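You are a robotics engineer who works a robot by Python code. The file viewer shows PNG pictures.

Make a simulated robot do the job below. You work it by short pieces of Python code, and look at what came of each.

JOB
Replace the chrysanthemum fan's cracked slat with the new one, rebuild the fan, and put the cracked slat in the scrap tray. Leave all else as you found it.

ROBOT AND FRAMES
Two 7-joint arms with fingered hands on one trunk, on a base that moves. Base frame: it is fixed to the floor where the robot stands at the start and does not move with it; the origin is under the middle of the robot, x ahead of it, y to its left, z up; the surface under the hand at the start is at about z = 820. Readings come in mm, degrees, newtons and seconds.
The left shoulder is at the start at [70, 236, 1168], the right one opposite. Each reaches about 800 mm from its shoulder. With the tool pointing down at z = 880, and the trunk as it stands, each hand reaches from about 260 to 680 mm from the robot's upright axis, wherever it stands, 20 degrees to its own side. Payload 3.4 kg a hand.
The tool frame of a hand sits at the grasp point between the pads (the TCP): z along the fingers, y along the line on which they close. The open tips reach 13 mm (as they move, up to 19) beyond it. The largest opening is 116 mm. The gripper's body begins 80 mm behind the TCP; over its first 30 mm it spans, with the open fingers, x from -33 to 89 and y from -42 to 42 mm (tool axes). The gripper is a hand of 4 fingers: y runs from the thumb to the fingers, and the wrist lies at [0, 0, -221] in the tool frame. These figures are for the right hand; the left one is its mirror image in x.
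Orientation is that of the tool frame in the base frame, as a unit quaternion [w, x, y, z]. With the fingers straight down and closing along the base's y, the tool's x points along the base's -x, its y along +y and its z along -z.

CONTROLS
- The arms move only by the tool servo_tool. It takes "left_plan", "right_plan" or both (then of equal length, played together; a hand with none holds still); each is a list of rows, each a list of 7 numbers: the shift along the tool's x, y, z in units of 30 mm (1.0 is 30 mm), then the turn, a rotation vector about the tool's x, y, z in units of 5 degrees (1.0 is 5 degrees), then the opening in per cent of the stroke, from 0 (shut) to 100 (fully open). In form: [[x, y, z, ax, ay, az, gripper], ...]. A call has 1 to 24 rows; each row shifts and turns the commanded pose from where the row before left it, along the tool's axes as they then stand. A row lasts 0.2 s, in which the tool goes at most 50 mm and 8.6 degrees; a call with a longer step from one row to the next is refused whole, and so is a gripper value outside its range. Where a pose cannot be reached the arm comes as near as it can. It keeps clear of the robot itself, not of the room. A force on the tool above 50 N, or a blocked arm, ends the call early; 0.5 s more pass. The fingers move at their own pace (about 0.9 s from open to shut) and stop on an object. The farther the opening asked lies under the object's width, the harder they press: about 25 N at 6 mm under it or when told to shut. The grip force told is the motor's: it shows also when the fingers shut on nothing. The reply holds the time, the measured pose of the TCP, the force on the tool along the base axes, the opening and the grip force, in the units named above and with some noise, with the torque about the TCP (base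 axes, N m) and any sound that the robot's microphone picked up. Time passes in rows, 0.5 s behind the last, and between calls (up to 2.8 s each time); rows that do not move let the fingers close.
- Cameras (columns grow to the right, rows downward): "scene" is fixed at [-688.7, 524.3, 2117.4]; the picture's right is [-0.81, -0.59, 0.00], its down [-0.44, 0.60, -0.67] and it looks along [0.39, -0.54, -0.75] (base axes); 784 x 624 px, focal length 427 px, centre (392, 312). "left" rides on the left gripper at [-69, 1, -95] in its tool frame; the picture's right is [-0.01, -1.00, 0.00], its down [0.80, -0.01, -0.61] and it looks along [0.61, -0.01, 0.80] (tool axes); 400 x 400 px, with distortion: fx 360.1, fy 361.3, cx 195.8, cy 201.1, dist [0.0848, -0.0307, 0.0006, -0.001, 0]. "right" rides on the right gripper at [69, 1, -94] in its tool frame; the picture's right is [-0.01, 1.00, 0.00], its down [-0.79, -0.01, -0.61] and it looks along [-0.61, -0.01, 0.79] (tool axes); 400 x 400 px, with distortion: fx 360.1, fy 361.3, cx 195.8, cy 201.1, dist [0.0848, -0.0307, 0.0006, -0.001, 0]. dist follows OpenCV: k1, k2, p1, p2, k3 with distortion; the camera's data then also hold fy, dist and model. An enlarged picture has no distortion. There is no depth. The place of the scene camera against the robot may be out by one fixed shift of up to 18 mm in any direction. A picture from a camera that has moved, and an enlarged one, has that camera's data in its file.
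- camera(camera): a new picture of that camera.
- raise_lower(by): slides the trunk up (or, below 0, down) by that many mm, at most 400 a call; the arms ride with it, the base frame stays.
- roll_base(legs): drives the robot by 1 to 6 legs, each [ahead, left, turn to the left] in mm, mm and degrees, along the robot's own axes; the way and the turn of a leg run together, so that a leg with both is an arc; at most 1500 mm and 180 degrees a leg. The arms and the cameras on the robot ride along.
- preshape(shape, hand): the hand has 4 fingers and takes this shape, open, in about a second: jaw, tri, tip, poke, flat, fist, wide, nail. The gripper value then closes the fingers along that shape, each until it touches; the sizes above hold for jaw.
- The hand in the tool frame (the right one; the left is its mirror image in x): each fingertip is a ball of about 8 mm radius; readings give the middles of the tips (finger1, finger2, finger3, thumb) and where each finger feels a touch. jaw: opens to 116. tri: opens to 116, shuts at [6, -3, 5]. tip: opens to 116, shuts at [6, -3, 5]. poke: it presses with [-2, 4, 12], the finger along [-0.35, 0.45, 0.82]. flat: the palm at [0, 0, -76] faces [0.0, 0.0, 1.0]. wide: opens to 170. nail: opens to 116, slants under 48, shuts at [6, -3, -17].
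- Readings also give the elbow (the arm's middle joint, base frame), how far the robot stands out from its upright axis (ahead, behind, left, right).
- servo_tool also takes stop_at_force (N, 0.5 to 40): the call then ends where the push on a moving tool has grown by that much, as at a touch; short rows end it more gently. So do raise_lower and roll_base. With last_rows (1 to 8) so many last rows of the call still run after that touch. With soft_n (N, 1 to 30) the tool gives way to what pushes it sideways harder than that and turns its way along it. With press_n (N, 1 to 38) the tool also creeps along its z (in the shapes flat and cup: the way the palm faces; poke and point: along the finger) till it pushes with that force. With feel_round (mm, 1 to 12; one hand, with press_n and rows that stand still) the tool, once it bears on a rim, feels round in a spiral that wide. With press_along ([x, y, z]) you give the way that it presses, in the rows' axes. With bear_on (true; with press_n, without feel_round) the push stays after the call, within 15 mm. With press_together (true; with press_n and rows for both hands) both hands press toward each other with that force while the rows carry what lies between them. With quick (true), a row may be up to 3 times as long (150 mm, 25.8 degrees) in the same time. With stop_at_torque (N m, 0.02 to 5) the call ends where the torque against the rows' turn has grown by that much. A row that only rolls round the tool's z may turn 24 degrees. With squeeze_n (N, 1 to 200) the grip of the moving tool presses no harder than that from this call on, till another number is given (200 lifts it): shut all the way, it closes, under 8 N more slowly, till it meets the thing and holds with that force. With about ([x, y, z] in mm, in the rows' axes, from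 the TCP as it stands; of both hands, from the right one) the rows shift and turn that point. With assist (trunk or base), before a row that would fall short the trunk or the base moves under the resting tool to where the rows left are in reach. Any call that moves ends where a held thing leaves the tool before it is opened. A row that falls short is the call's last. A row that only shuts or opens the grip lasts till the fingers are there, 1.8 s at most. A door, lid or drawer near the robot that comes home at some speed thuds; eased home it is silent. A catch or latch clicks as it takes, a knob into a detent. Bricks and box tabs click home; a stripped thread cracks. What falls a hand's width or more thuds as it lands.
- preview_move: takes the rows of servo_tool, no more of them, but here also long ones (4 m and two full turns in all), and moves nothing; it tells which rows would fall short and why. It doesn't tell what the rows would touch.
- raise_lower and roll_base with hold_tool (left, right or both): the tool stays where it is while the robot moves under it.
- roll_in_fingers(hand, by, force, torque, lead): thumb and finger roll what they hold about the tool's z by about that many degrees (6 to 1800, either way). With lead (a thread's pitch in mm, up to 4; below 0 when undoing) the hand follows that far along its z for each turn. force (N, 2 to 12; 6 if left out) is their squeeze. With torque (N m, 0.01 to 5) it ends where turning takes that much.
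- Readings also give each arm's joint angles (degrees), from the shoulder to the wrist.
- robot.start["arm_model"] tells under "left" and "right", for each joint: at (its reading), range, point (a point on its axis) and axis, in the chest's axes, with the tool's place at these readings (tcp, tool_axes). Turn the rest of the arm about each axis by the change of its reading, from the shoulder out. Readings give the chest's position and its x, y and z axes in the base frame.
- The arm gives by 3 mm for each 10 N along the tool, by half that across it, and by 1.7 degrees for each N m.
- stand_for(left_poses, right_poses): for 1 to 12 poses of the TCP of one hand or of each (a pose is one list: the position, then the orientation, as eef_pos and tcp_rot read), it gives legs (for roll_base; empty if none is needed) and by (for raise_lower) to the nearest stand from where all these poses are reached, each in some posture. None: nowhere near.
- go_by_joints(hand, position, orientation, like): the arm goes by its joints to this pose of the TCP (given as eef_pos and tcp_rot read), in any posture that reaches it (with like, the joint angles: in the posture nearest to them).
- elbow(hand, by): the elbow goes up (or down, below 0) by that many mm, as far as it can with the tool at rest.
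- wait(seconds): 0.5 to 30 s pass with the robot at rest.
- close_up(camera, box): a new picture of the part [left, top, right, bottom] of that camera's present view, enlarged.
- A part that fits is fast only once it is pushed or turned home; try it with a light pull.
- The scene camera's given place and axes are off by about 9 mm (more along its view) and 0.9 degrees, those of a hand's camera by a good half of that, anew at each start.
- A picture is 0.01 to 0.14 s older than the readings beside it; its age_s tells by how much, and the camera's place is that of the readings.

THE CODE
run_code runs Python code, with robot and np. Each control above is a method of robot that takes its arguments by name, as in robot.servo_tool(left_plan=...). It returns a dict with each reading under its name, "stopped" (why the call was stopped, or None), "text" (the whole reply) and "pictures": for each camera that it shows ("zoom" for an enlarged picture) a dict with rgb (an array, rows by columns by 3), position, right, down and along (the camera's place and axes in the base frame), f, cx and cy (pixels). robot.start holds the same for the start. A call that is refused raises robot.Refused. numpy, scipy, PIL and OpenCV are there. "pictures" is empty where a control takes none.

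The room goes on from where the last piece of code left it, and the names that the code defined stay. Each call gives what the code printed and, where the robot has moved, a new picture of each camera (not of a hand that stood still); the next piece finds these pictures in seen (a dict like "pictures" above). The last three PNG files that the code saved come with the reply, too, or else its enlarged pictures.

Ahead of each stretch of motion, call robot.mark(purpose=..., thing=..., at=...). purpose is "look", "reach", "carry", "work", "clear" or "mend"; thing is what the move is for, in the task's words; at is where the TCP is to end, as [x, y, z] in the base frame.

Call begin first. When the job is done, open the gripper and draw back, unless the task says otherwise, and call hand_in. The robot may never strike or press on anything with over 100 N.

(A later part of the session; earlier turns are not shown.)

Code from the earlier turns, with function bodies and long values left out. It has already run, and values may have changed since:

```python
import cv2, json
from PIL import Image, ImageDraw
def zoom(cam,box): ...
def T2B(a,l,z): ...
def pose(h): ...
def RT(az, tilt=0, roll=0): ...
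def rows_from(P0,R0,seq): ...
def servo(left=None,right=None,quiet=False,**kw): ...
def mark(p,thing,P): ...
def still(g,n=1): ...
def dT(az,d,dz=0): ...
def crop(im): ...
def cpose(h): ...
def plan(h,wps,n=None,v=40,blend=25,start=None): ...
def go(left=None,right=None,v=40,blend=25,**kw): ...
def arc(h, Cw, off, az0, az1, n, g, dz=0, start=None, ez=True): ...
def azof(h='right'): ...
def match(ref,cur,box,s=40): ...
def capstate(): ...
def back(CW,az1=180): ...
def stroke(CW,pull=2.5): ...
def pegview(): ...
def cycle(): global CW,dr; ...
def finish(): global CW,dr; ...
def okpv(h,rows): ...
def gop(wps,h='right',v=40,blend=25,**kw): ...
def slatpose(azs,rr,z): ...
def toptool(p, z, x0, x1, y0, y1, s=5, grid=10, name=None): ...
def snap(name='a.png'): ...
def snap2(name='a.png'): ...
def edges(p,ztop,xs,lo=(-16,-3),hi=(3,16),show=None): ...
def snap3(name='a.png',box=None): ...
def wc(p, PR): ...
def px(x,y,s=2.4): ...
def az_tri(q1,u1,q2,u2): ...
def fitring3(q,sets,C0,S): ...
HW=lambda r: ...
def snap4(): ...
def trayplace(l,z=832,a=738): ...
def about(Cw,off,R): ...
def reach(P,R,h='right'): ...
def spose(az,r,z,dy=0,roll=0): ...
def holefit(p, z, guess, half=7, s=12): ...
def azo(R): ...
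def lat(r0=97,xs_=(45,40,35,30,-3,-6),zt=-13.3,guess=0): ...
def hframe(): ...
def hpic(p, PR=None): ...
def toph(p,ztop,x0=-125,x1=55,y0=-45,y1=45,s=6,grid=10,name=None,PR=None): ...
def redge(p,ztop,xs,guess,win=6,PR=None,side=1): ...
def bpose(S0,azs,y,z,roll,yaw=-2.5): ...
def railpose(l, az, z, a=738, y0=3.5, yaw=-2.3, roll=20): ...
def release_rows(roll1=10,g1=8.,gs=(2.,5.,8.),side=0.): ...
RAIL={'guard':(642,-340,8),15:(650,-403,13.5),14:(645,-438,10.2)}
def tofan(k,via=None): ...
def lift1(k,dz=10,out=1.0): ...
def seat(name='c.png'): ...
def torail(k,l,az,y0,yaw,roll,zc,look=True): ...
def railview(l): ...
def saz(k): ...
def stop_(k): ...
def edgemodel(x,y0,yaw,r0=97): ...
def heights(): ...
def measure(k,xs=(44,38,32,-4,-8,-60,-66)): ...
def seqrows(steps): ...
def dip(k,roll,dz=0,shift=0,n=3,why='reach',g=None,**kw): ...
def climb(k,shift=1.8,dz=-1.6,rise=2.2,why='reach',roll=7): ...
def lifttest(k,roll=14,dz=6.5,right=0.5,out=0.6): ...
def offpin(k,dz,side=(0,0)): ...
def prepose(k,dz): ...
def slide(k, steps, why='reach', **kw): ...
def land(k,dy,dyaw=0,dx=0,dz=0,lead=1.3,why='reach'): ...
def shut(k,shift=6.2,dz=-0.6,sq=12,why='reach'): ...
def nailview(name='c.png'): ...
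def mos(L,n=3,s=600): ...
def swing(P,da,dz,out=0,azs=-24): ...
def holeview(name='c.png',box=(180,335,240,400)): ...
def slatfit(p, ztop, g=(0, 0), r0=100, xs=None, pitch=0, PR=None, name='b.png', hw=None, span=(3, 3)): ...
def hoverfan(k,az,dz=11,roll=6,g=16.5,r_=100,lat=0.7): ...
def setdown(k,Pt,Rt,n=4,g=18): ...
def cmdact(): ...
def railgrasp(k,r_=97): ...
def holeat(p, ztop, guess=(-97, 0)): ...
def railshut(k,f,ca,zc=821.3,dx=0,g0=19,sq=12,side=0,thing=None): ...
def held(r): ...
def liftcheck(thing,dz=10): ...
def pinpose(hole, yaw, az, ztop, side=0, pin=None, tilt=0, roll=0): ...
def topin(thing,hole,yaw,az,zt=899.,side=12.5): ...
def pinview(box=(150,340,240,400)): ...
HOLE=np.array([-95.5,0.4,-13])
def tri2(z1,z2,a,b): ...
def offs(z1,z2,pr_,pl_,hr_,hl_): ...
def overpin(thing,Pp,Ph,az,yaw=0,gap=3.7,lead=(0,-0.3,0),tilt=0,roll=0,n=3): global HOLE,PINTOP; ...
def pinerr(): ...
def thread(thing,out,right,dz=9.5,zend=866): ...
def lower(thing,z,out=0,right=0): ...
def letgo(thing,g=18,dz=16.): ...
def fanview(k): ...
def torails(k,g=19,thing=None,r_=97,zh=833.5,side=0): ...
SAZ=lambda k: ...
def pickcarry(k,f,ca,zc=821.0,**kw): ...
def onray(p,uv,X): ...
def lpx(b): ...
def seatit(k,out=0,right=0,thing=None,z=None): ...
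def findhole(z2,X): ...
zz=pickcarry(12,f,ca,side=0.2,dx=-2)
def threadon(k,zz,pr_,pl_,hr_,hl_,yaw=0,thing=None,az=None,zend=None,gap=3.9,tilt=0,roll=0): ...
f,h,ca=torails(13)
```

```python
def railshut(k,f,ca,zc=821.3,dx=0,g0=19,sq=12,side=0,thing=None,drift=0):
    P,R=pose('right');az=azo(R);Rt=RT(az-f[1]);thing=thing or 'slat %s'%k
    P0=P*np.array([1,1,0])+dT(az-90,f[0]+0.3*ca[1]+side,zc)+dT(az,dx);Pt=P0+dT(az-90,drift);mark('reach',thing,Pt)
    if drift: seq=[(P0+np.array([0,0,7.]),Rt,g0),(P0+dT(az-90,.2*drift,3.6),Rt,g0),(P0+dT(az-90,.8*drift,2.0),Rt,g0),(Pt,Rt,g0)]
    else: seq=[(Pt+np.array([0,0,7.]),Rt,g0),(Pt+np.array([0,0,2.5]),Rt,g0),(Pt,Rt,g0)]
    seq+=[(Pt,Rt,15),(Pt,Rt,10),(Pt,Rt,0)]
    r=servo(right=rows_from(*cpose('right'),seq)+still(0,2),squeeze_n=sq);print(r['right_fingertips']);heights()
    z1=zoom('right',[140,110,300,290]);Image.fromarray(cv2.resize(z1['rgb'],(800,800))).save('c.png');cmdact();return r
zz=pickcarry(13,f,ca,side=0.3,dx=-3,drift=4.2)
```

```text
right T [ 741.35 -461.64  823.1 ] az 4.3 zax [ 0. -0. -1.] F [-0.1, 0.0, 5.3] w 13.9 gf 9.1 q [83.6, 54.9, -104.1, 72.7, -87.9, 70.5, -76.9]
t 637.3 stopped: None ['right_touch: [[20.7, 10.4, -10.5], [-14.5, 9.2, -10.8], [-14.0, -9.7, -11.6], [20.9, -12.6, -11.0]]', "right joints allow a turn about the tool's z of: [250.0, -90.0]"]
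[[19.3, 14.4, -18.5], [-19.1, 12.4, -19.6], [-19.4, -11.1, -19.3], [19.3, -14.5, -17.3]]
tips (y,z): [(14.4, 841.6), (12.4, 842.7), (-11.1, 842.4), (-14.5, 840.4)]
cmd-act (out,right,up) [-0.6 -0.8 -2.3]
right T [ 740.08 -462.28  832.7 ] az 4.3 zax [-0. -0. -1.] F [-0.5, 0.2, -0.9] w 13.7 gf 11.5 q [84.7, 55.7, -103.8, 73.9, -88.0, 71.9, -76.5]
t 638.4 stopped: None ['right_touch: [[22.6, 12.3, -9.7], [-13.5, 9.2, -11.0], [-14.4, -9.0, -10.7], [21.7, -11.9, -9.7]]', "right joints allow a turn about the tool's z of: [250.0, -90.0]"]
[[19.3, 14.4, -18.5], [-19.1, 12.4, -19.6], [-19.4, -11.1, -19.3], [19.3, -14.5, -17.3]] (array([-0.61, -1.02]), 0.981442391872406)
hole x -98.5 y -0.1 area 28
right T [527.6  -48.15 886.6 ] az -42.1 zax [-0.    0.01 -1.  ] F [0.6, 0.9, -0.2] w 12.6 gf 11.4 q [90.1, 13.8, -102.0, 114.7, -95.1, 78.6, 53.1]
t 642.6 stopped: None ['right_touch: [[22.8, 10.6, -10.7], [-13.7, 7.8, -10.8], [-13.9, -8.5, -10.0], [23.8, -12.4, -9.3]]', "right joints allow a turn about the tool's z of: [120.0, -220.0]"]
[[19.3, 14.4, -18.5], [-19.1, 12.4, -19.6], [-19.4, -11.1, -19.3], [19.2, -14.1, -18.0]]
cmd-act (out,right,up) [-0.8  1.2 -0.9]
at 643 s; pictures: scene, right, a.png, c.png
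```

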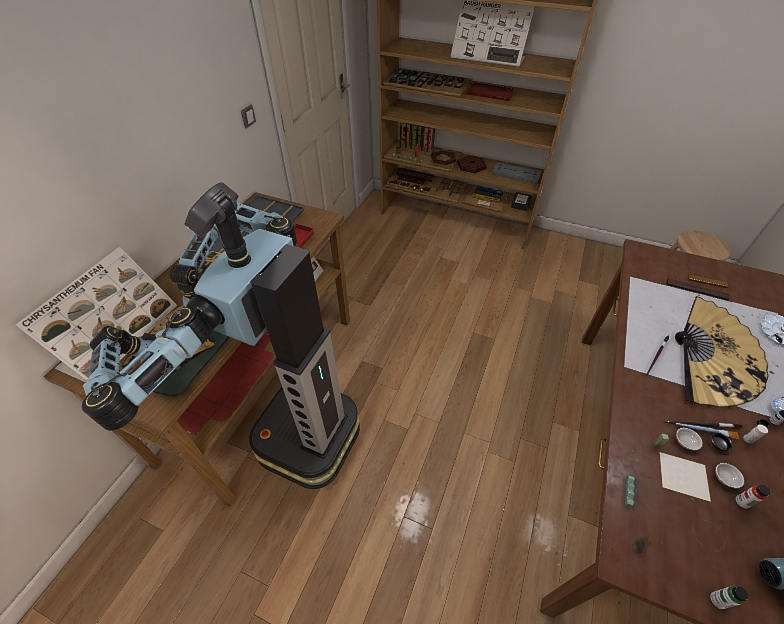

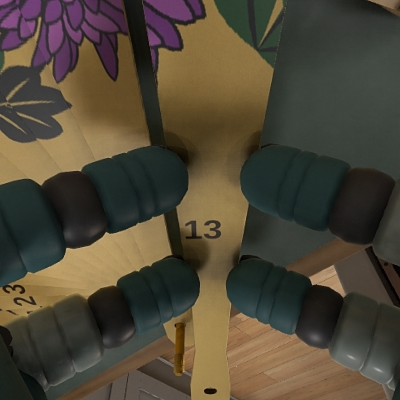

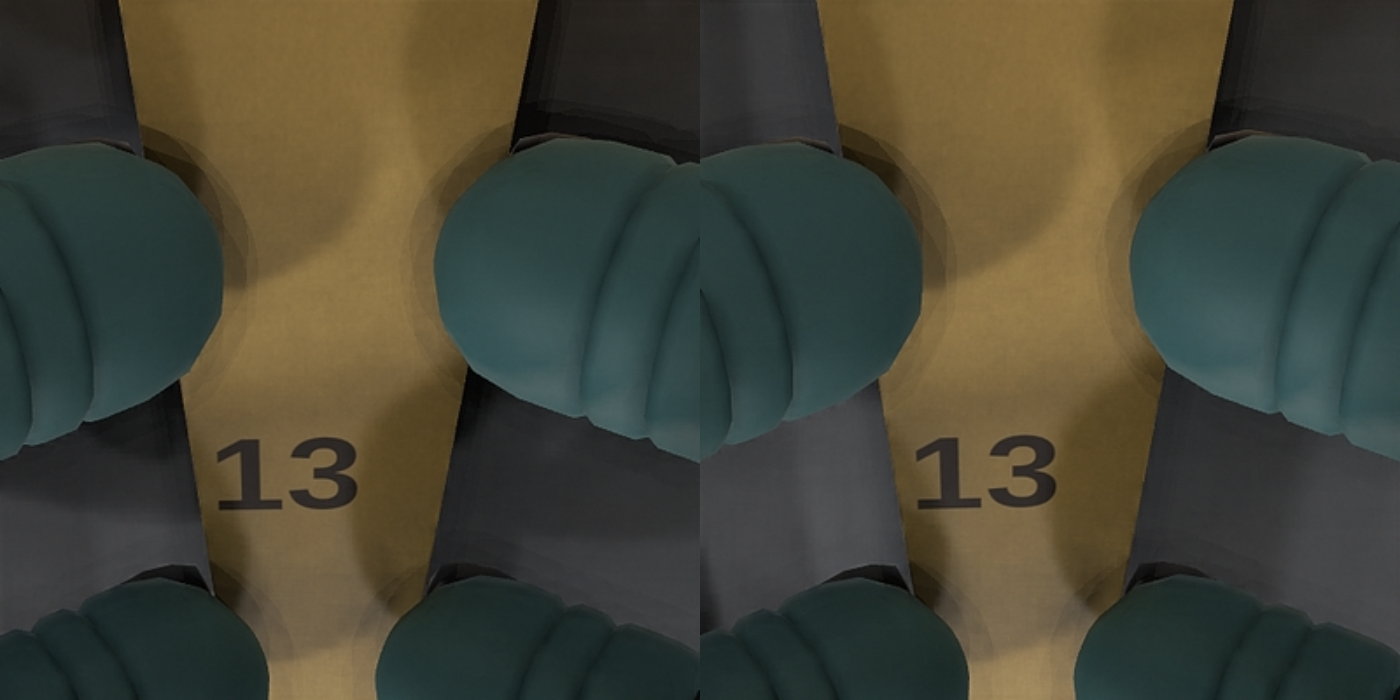

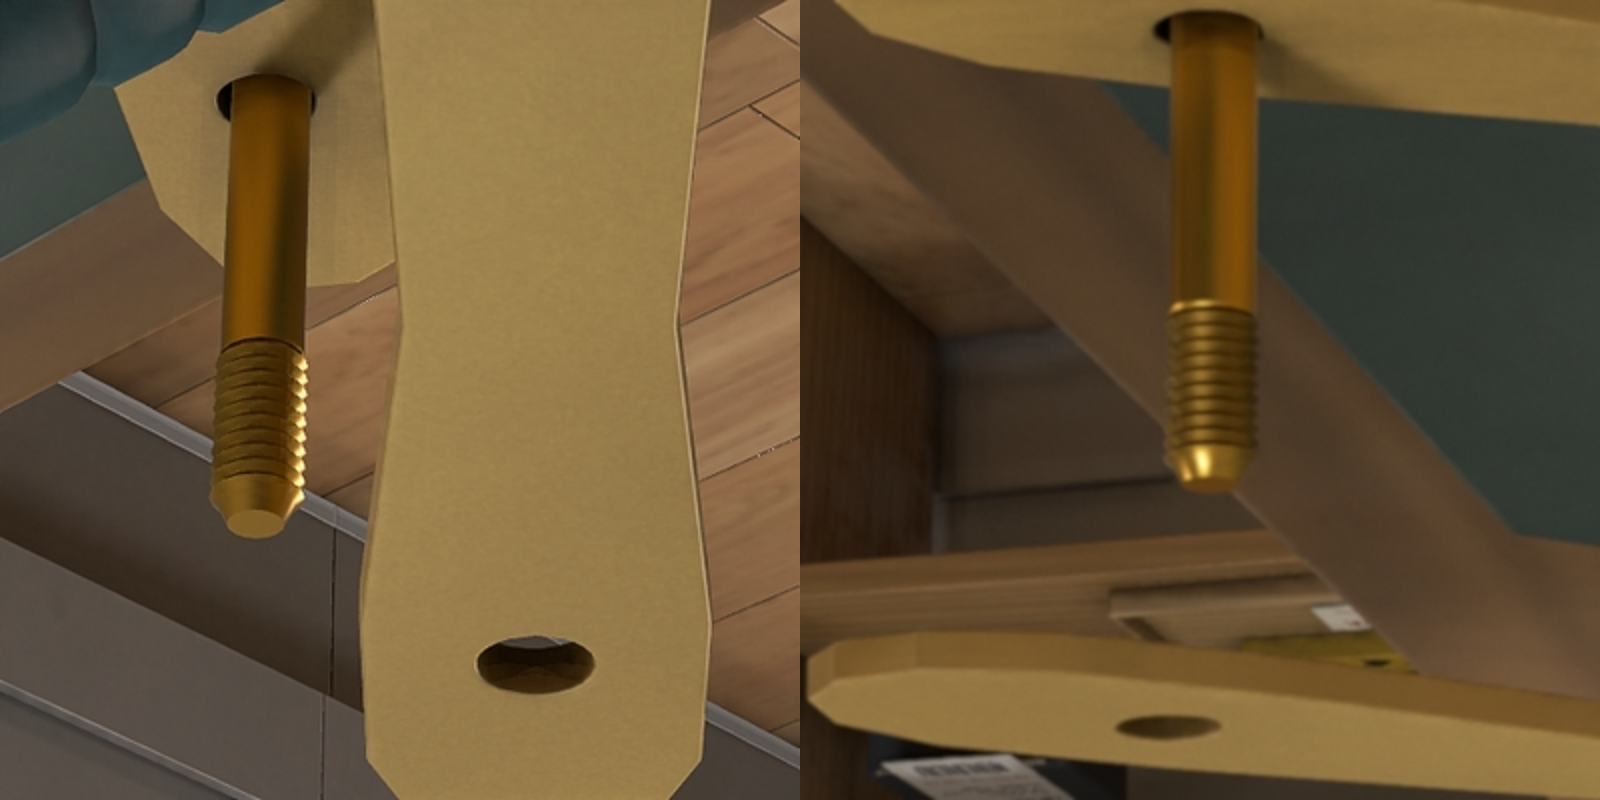

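```python
pts=((255,523),(1210,483),(536,664),(1169,727))
Pp,Ph=offs(*zz,*pts);P,R=pose('right');hz=(R.T@(Ph-P))[2];ti=float(np.clip(np.degrees((-12.6-hz)/95),0,4));print('tilt',ti)
r=threadon(13,zz,*pts,tilt=ti)
```

```text
pin [463.47  29.48 892.16] [0.41, 0.41] hole [457.07  15.96 901.29] [0.61, 0.61] tool [-95.4  -0.3 -14. ] pin-hole out -4.3 right -14.3 up -9.1
tilt 0.8407910076902693
pin [463.47  29.48 892.16] [0.41, 0.41] hole [457.07  15.96 901.29] [0.61, 0.61] tool [-95.4  -0.3 -14. ] pin-hole out -4.3 right -14.3 up -9.1
right T [536.29 -36.77 884.9 ] az -42.6 zax [ 0.02 -0.01 -1.  ] F [-0.2, -1.1, -0.1] w 12.6 gf 12.2 q [89.9, 10.2, -102.1, 110.7, -95.2, 79.4, 53.2]
t 643.8 stopped: None ['right_touch: [[22.8, 10.6, -10.4], [-13.6, 8.2, -11.1], [-14.7, -7.7, -9.8], [22.9, -12.0, -8.9]]', "right joints allow a turn about the tool's z of: [120.0, -220.0]"]
pin-hole by readings (out,right,up) [-2.8  0.8 -5. ]
cmd-act (out,right,up) [-2.5  0.5 -1.2]
hole px (np.int64(213), np.int64(281)) 231 refined [-0.87  0.13 -4.09]
right T [533.08 -35.54 877.  ] az -42.6 zax [ 0.02 -0.01 -1.  ] F [0.0, 0.3, 0.8] w 12.5 gf 11.8 q [89.1, 9.8, -103.1, 110.6, -96.4, 78.6, 53.7]
t 645.1 stopped: None ['right_touch: [[23.0, 11.5, -9.5], [-14.6, 8.0, -10.7], [-15.0, -9.0, -9.8], [22.2, -11.7, -9.1]]', "right joints allow a turn about the tool's z of: [120.0, -220.0]"]
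[[19.1, 13.1, -17.9], [-19.1, 12.4, -19.6], [-19.4, -11.1, -19.3], [19.2, -14.1, -18.0]]
cmd-act (out,right,up) [-0.1 -0.5 -2.2]
at 645 s; pictures: scene, right, a.png, c.png
```

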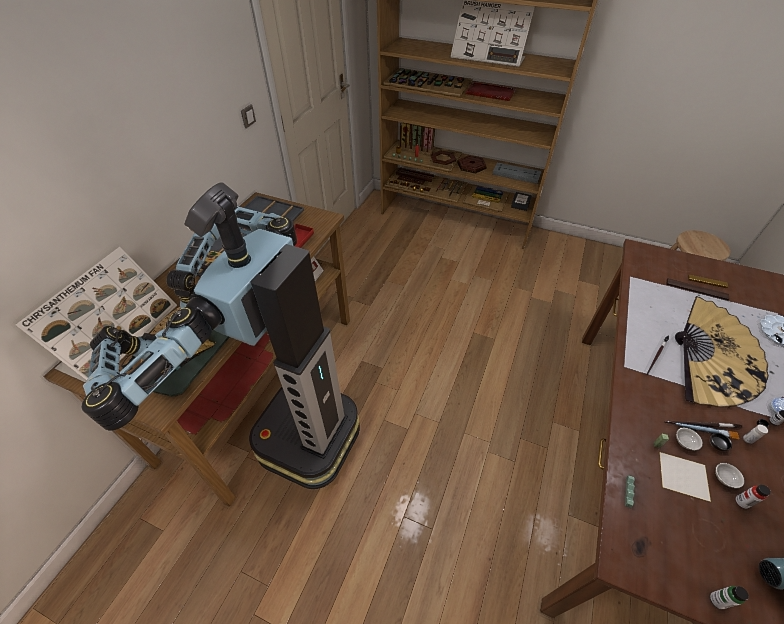

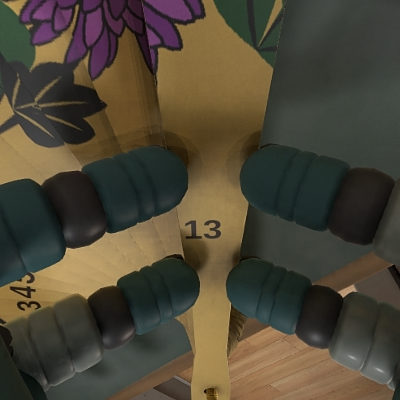

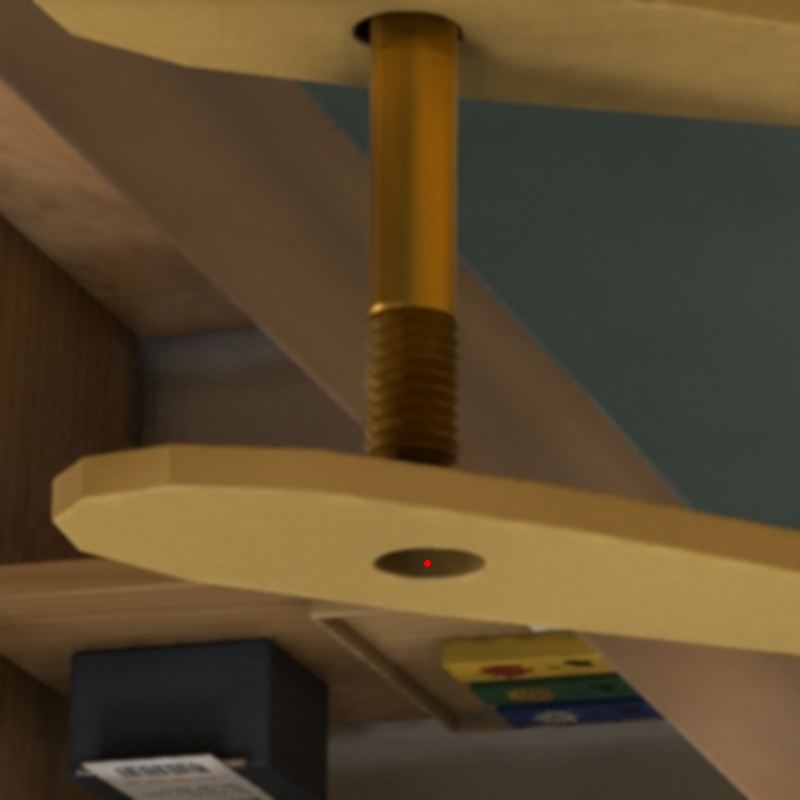

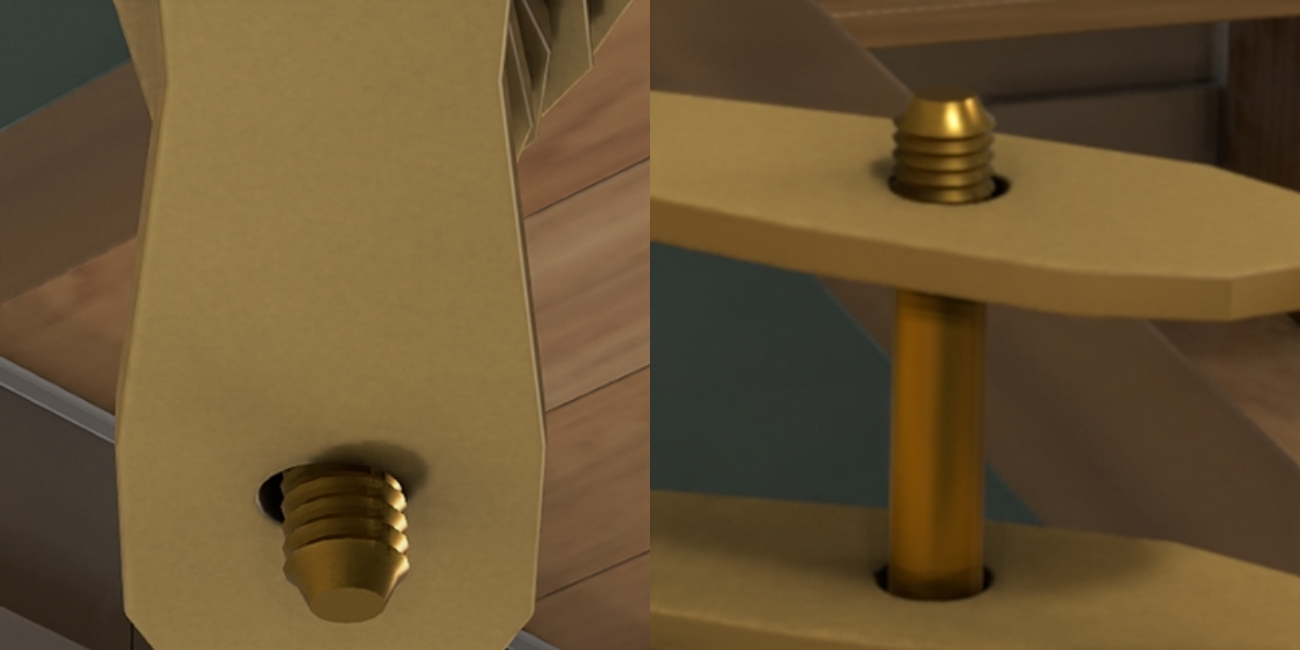

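```python
ok=seatit(13,out=1.0,right=0.6)
```

```text
right T [532.79 -37.32 858.8 ] az -42.6 zax [ 0.02 -0.01 -1.  ] F [-0.4, -0.4, 0.0] w 12.5 gf 12.1 q [87.6, 9.6, -104.9, 109.9, -98.5, 77.1, 53.8]
t 646.5 stopped: None ['right_touch: [[23.2, 11.0, -10.0], [-15.3, 8.2, -10.9], [-13.4, -9.4, -10.2], [22.4, -12.2, -9.1]]', "right joints allow a turn about the tool's z of: [120.0, -220.0]"]
[[19.1, 13.1, -17.9], [-19.1, 12.4, -19.6], [-19.4, -11.1, -19.3], [19.2, -14.1, -18.0]]
cmd-act (out,right,up) [ 0.2 -1.3 -0.5]
shift in the fingers (array([-0.18, -0.21]), 0.9915545582771301)
right T [533.81 -36.42 874.9 ] az -42.6 zax [ 0.02 -0.01 -1.  ] F [-0.6, 0.6, -0.2] w 22.6 gf 0.0 q [89.0, 10.2, -103.1, 110.7, -96.6, 78.6, 53.5]
t 648.7 stopped: None ["right joints allow a turn about the tool's z of: [120.0, -220.0]"]
at 649 s; pictures: scene, right, c.png, b.png, a.png
```

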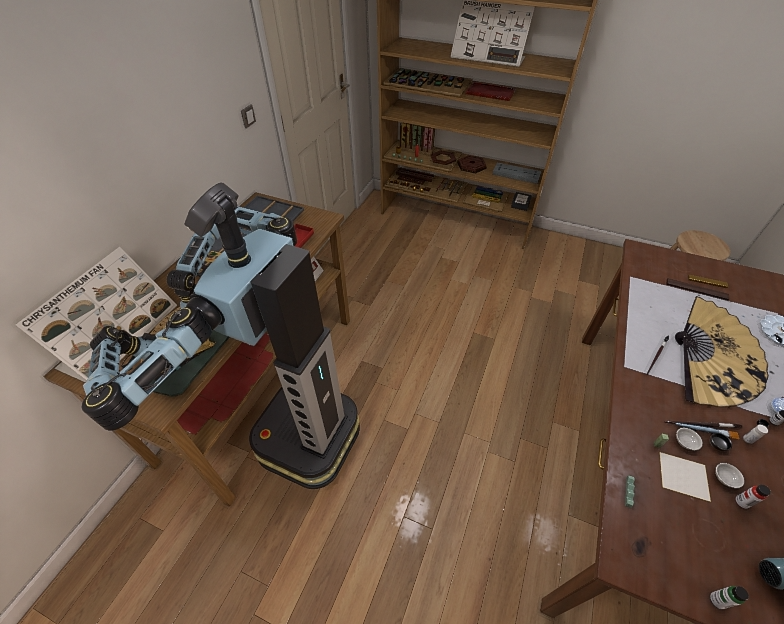

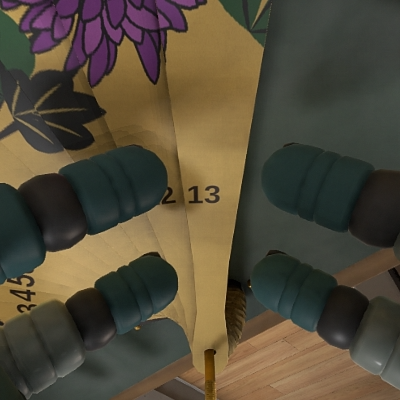

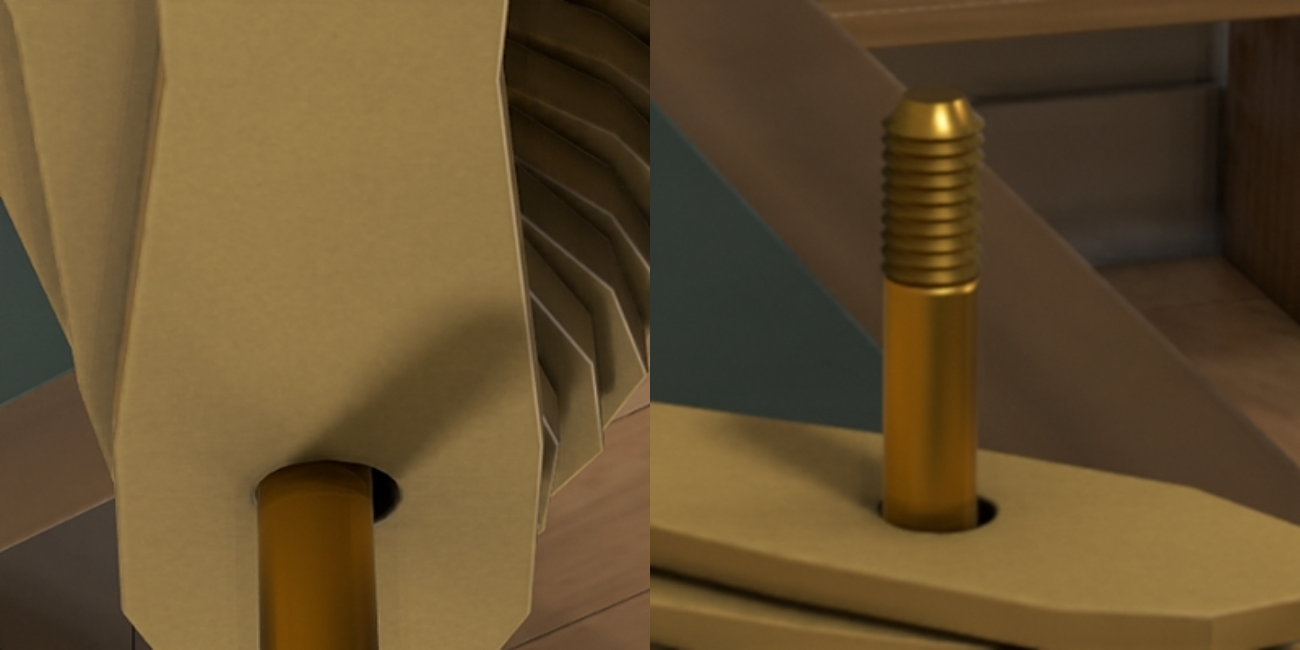

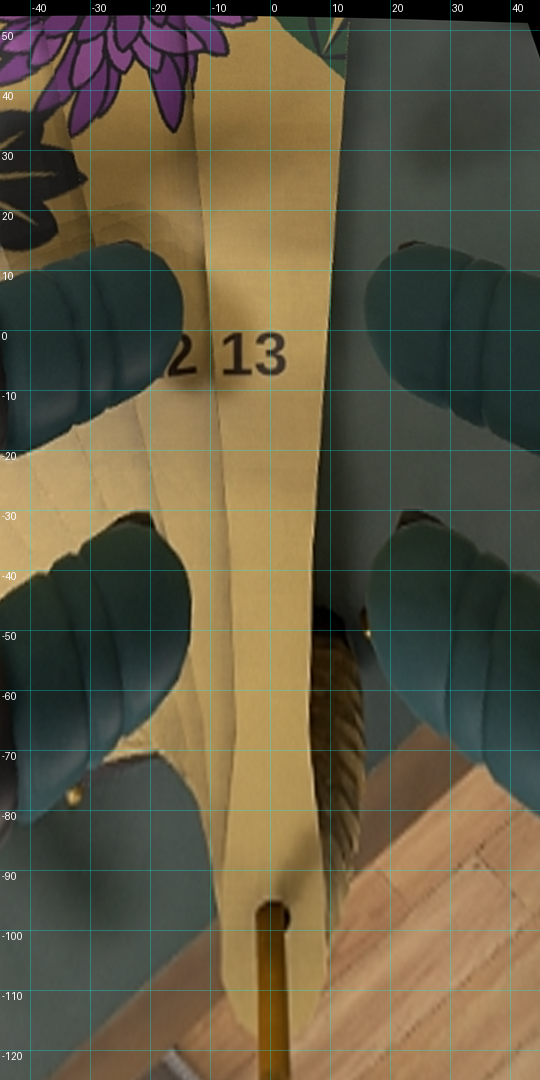

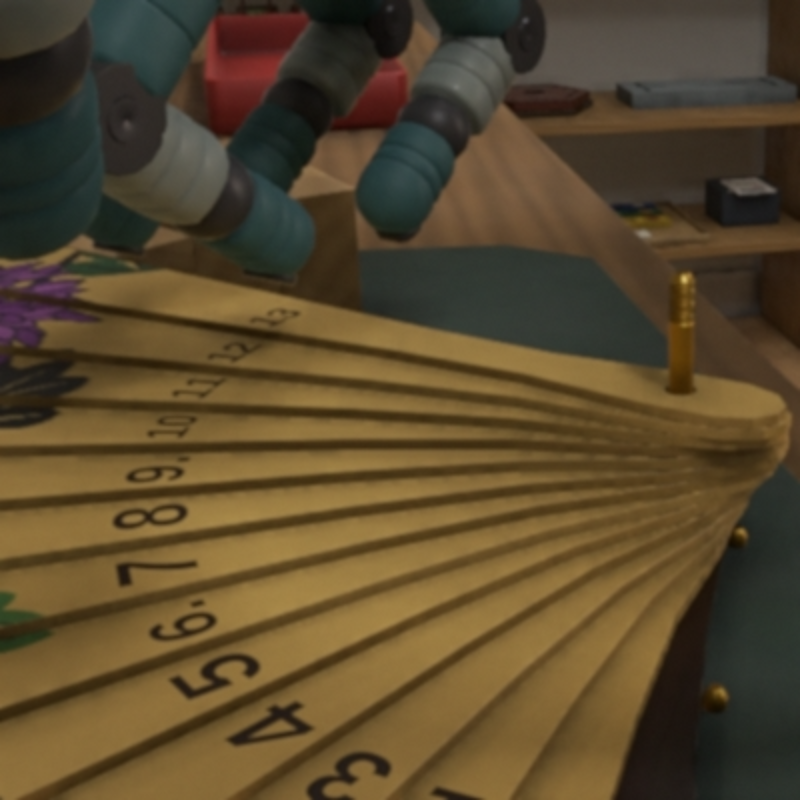

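```python
z=zoom('left',[315,160,400,240]);z2=zoom('right',[100,0,300,110])
Image.fromarray(np.hstack([cv2.resize(z['rgb'][::-1,::-1],(800,800)),cv2.resize(z2['rgb'],(800,800))])).save('a.png')
```

```text
at 649 s; pictures: a.png
```

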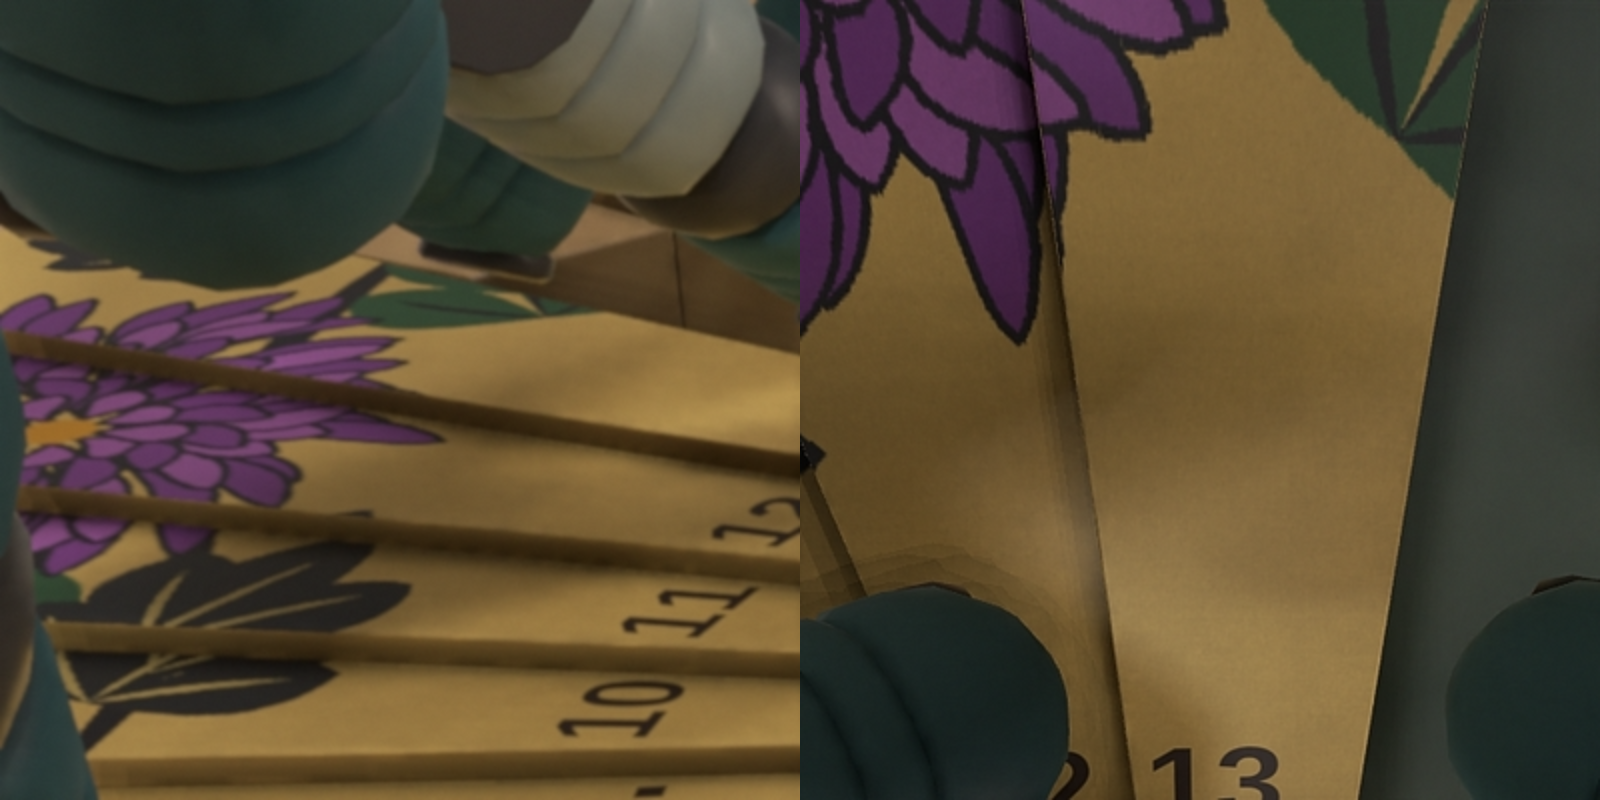

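```python
RAIL[14]=(643.8,-438,10.2);PIN4=T2B(462,28,0)
f,h,ca=torails(14)
```

```text
right T [ 739.93 -420.33  836.  ] az 10.2 zax [ 0.   -0.01 -1.  ] F [0.1, 0.2, -0.8] w 22.6 gf 0.0 q [85.1, 53.8, -103.6, 79.1, -89.8, 72.1, -75.1]
t 652.7 stopped: None ["right joints allow a turn about the tool's z of: [240.0, -90.0]"]
[[18.9, 18.2, -18.2], [-19.2, 18.9, -16.4], [-19.0, -18.5, -18.5], [18.9, -18.4, -17.6]]
centre y0 2.92 yaw 0.79 width scale 0.985 score 108
hole x -101.2 y 1.5 area 28
cmd-act (out,right,up) [-0.6  1.1 -1.9]
at 653 s; pictures: scene, right, b.png
```

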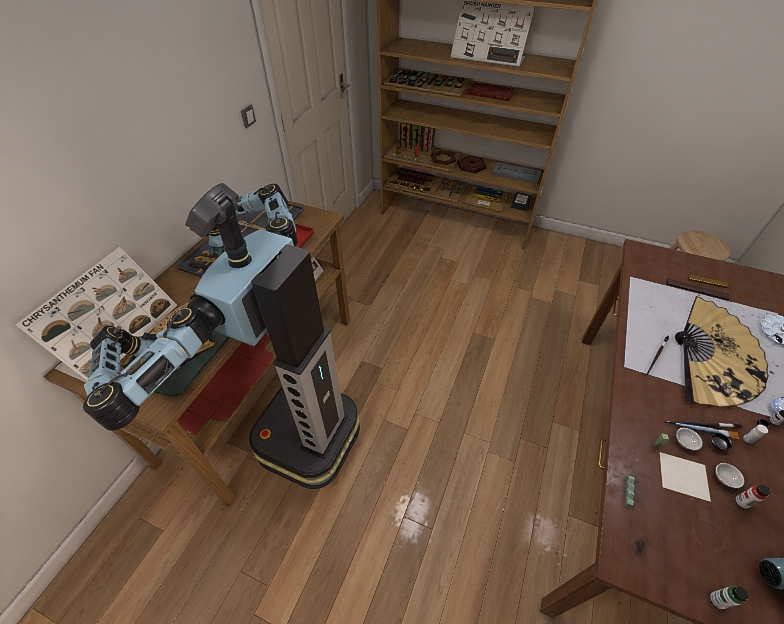

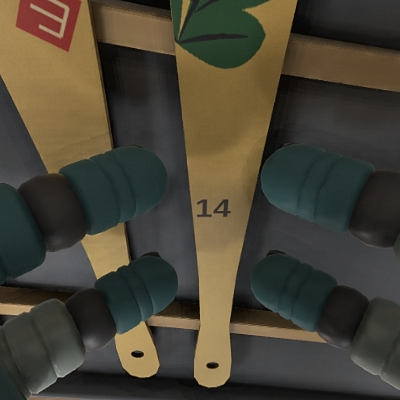

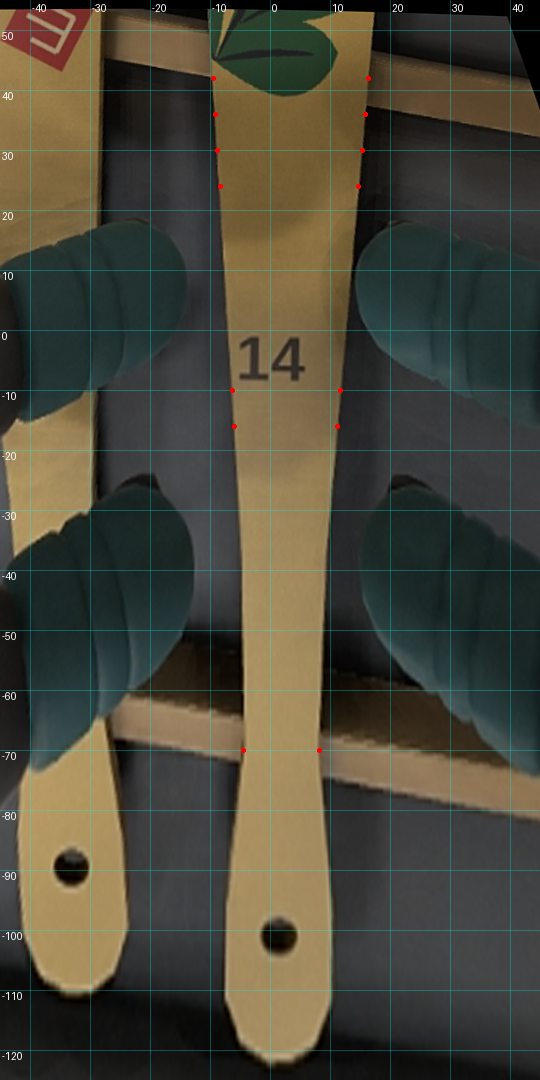

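```python
RAIL[15]=(647,-403.3,13.5)
zz=pickcarry(14,f,ca,side=0,dx=-3)
```

```text
right T [ 737.43 -423.26  823.9 ] az 9.3 zax [ 0.  0. -1.] F [0.1, 0.3, 4.6] w 13.1 gf 11.9 q [83.7, 53.9, -103.6, 78.1, -89.6, 70.7, -75.2]
t 655.6 stopped: None ['right_touch: [[22.4, 11.2, -10.7], [-14.3, 8.6, -10.5], [-14.0, -9.2, -10.4], [22.2, -11.9, -9.6]]', "right joints allow a turn about the tool's z of: [240.0, -90.0]"]
[[18.6, 14.2, -19.4], [-17.8, 11.5, -19.1], [-18.7, -12.6, -19.5], [18.8, -15.2, -17.6]]
tips (y,z): [(14.3, 843.3), (11.6, 842.9), (-12.5, 843.4), (-15.1, 841.6)]
cmd-act (out,right,up) [-0.3  0.7 -3.1]
right T [ 738.56 -422.79  834.  ] az 9.3 zax [-0.  0. -1.] F [-0.2, 0.0, 0.8] w 13.1 gf 12.0 q [84.8, 54.5, -103.1, 79.0, -89.4, 72.2, -75.1]
t 656.7 stopped: None ['right_touch: [[23.2, 10.6, -9.6], [-13.8, 7.4, -10.6], [-14.7, -9.1, -10.0], [22.2, -11.4, -10.0]]', "right joints allow a turn about the tool's z of: [240.0, -90.0]"]
[[18.6, 14.2, -19.4], [-17.8, 11.5, -19.1], [-18.7, -12.6, -19.5], [18.8, -15.2, -17.6]] (array([-0.  , -0.26]), 0.9902192950248718)
hole x -94.1 y -0.1 area 27
right T [509.1  -53.44 885.6 ] az -50.9 zax [-0.01 -0.   -1.  ] F [0.2, 1.0, 0.2] w 12.2 gf 12.0 q [91.6, 13.8, -102.2, 118.2, -94.1, 78.9, 65.0]
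t 660.8 stopped: None ['right_touch: [[22.8, 10.9, -9.7], [-13.9, 7.6, -10.8], [-14.0, -9.6, -10.3], [23.1, -11.1, -9.6]]', "right joints allow a turn about the tool's z of: [110.0, -230.0]"]
[[18.7, 13.1, -17.6], [-17.8, 11.5, -19.1], [-18.7, -12.6, -19.5], [19.1, -13.7, -18.1]]
cmd-act (out,right,up) [ 0.6 -0.6 -0.4]
at 661 s; pictures: scene, right, a.png, c.png
```

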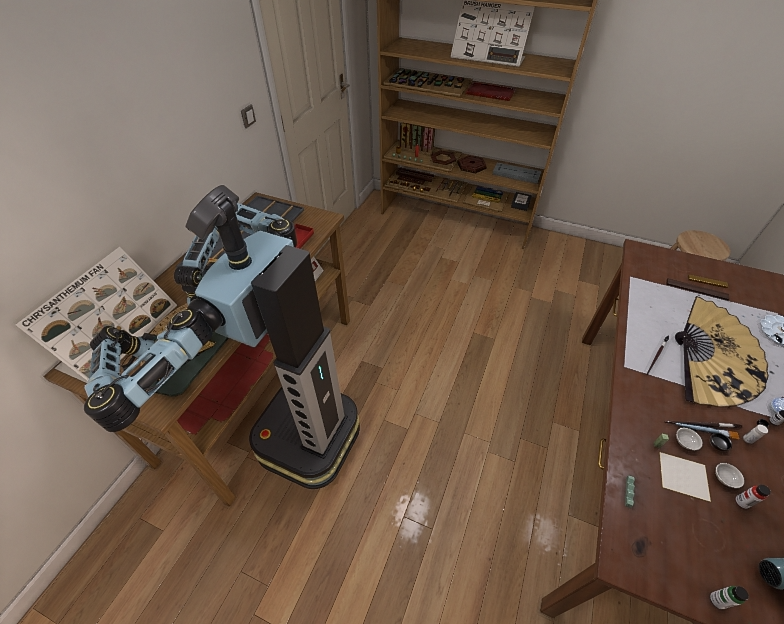

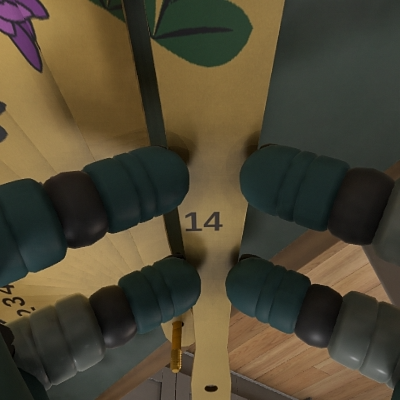

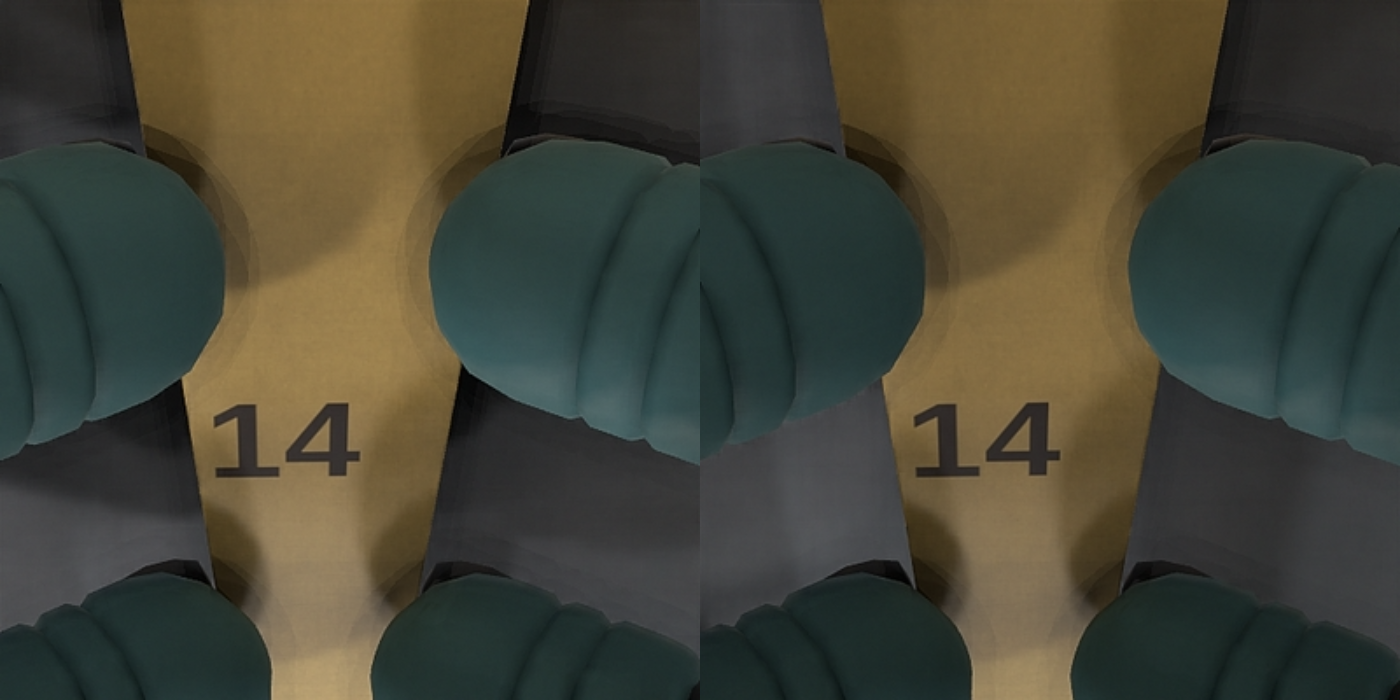

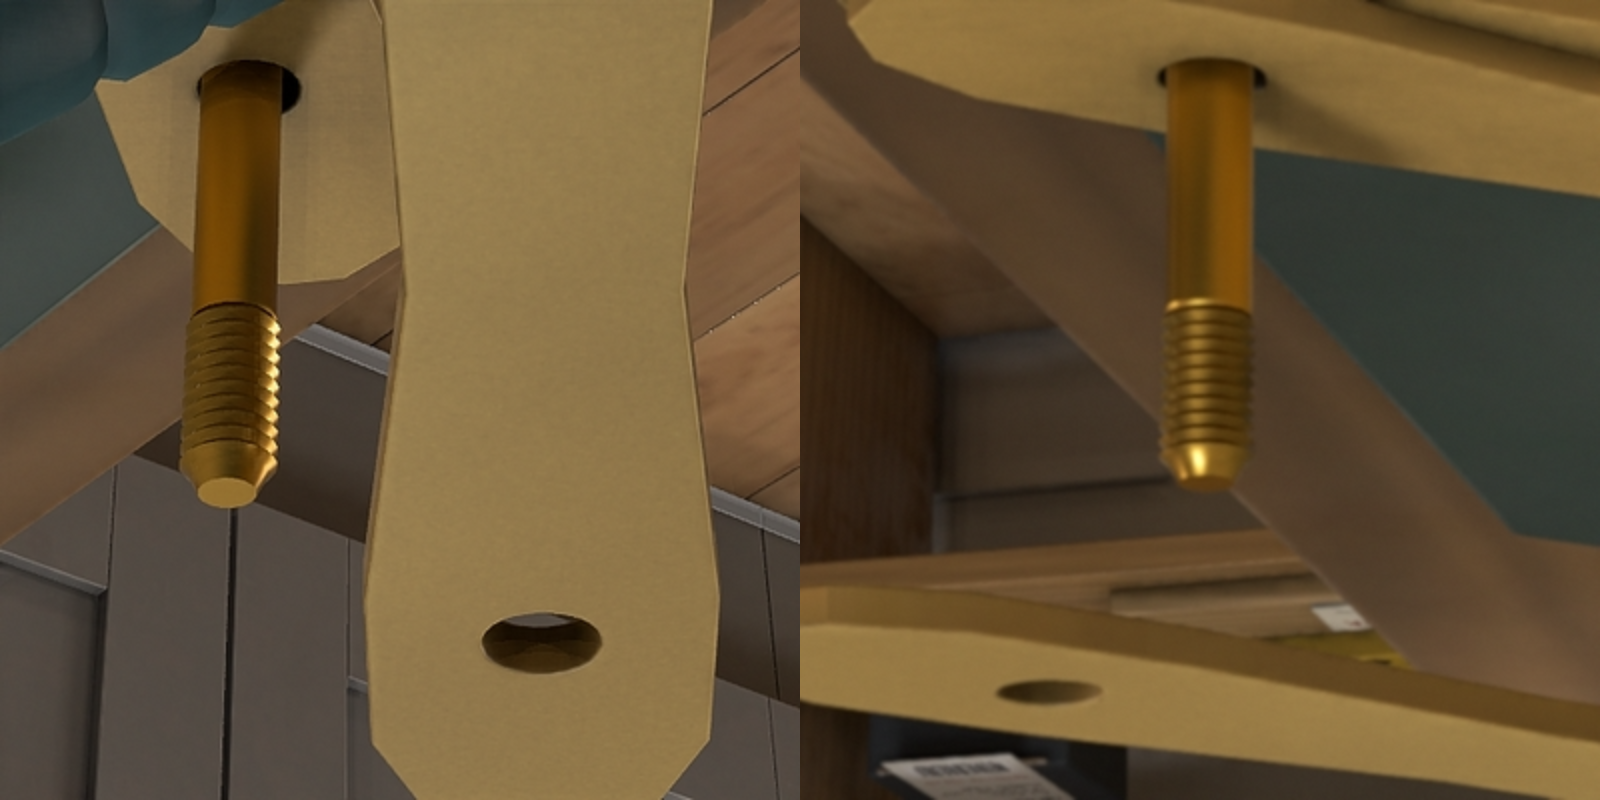

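```python
def autothread(k,pts,**kw):
    Pp,Ph=offs(*zz,*pts);P,R=pose('right');hz=(R.T@(Ph-P))[2];ti=float(np.clip(np.degrees((-12.6-hz)/95),0,4));print('tilt',ti)
    return threadon(k,zz,*pts,tilt=ti,**kw)
r=autothread(14,((227,492),(1205,482),(542,643),(1050,692)))
```

```text
pin [462.45  28.86 892.11] [0.36, 0.36] hole [450.68  18.66 899.97] [0.62, 0.62] tool [-92.8  -0.1 -14.2] pin-hole out -0.5 right -15.6 up -7.9
tilt 0.9677818109919131
pin [462.45  28.86 892.11] [0.36, 0.36] hole [450.68  18.66 899.97] [0.62, 0.62] tool [-92.8  -0.1 -14.2] pin-hole out -0.5 right -15.6 up -7.9
right T [521.39 -42.46 882.4 ] az -50.8 zax [ 0.02 -0.01 -1.  ] F [-0.1, -0.2, -0.6] w 12.2 gf 11.5 q [91.5, 11.3, -102.3, 114.5, -94.3, 79.4, 63.9]
t 661.9 stopped: None ['right_touch: [[23.0, 11.4, -10.2], [-14.1, 7.6, -10.6], [-14.0, -8.7, -9.7], [22.2, -11.9, -9.1]]', "right joints allow a turn about the tool's z of: [110.0, -230.0]"]
pin-hole by readings (out,right,up) [ 0.6  0.6 -2.5]
cmd-act (out,right,up) [0.6 0.4 1. ]
hole px (np.int64(195), np.int64(276)) 215 refined [ 0.87 -0.05 -3.84]
right T [521.85 -45.02 874.3 ] az -50.8 zax [ 0.02 -0.01 -1.  ] F [-0.4, 1.0, -0.1] w 11.6 gf 12.3 q [90.8, 11.3, -103.3, 114.4, -95.5, 78.6, 63.9]
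t 663.1 stopped: None ['right_touch: [[22.8, 9.4, -10.7], [-13.9, 8.1, -11.3], [-14.0, -9.4, -9.1], [22.9, -12.2, -9.3]]', "right joints allow a turn about the tool's z of: [110.0, -230.0]"]
[[19.2, 13.2, -19.2], [-17.8, 11.5, -19.1], [-18.8, -11.8, -17.7], [19.1, -13.7, -18.1]]
cmd-act (out,right,up) [-1.1 -0.7  0.7]
at 663 s; pictures: scene, right, a.png, c.png
```

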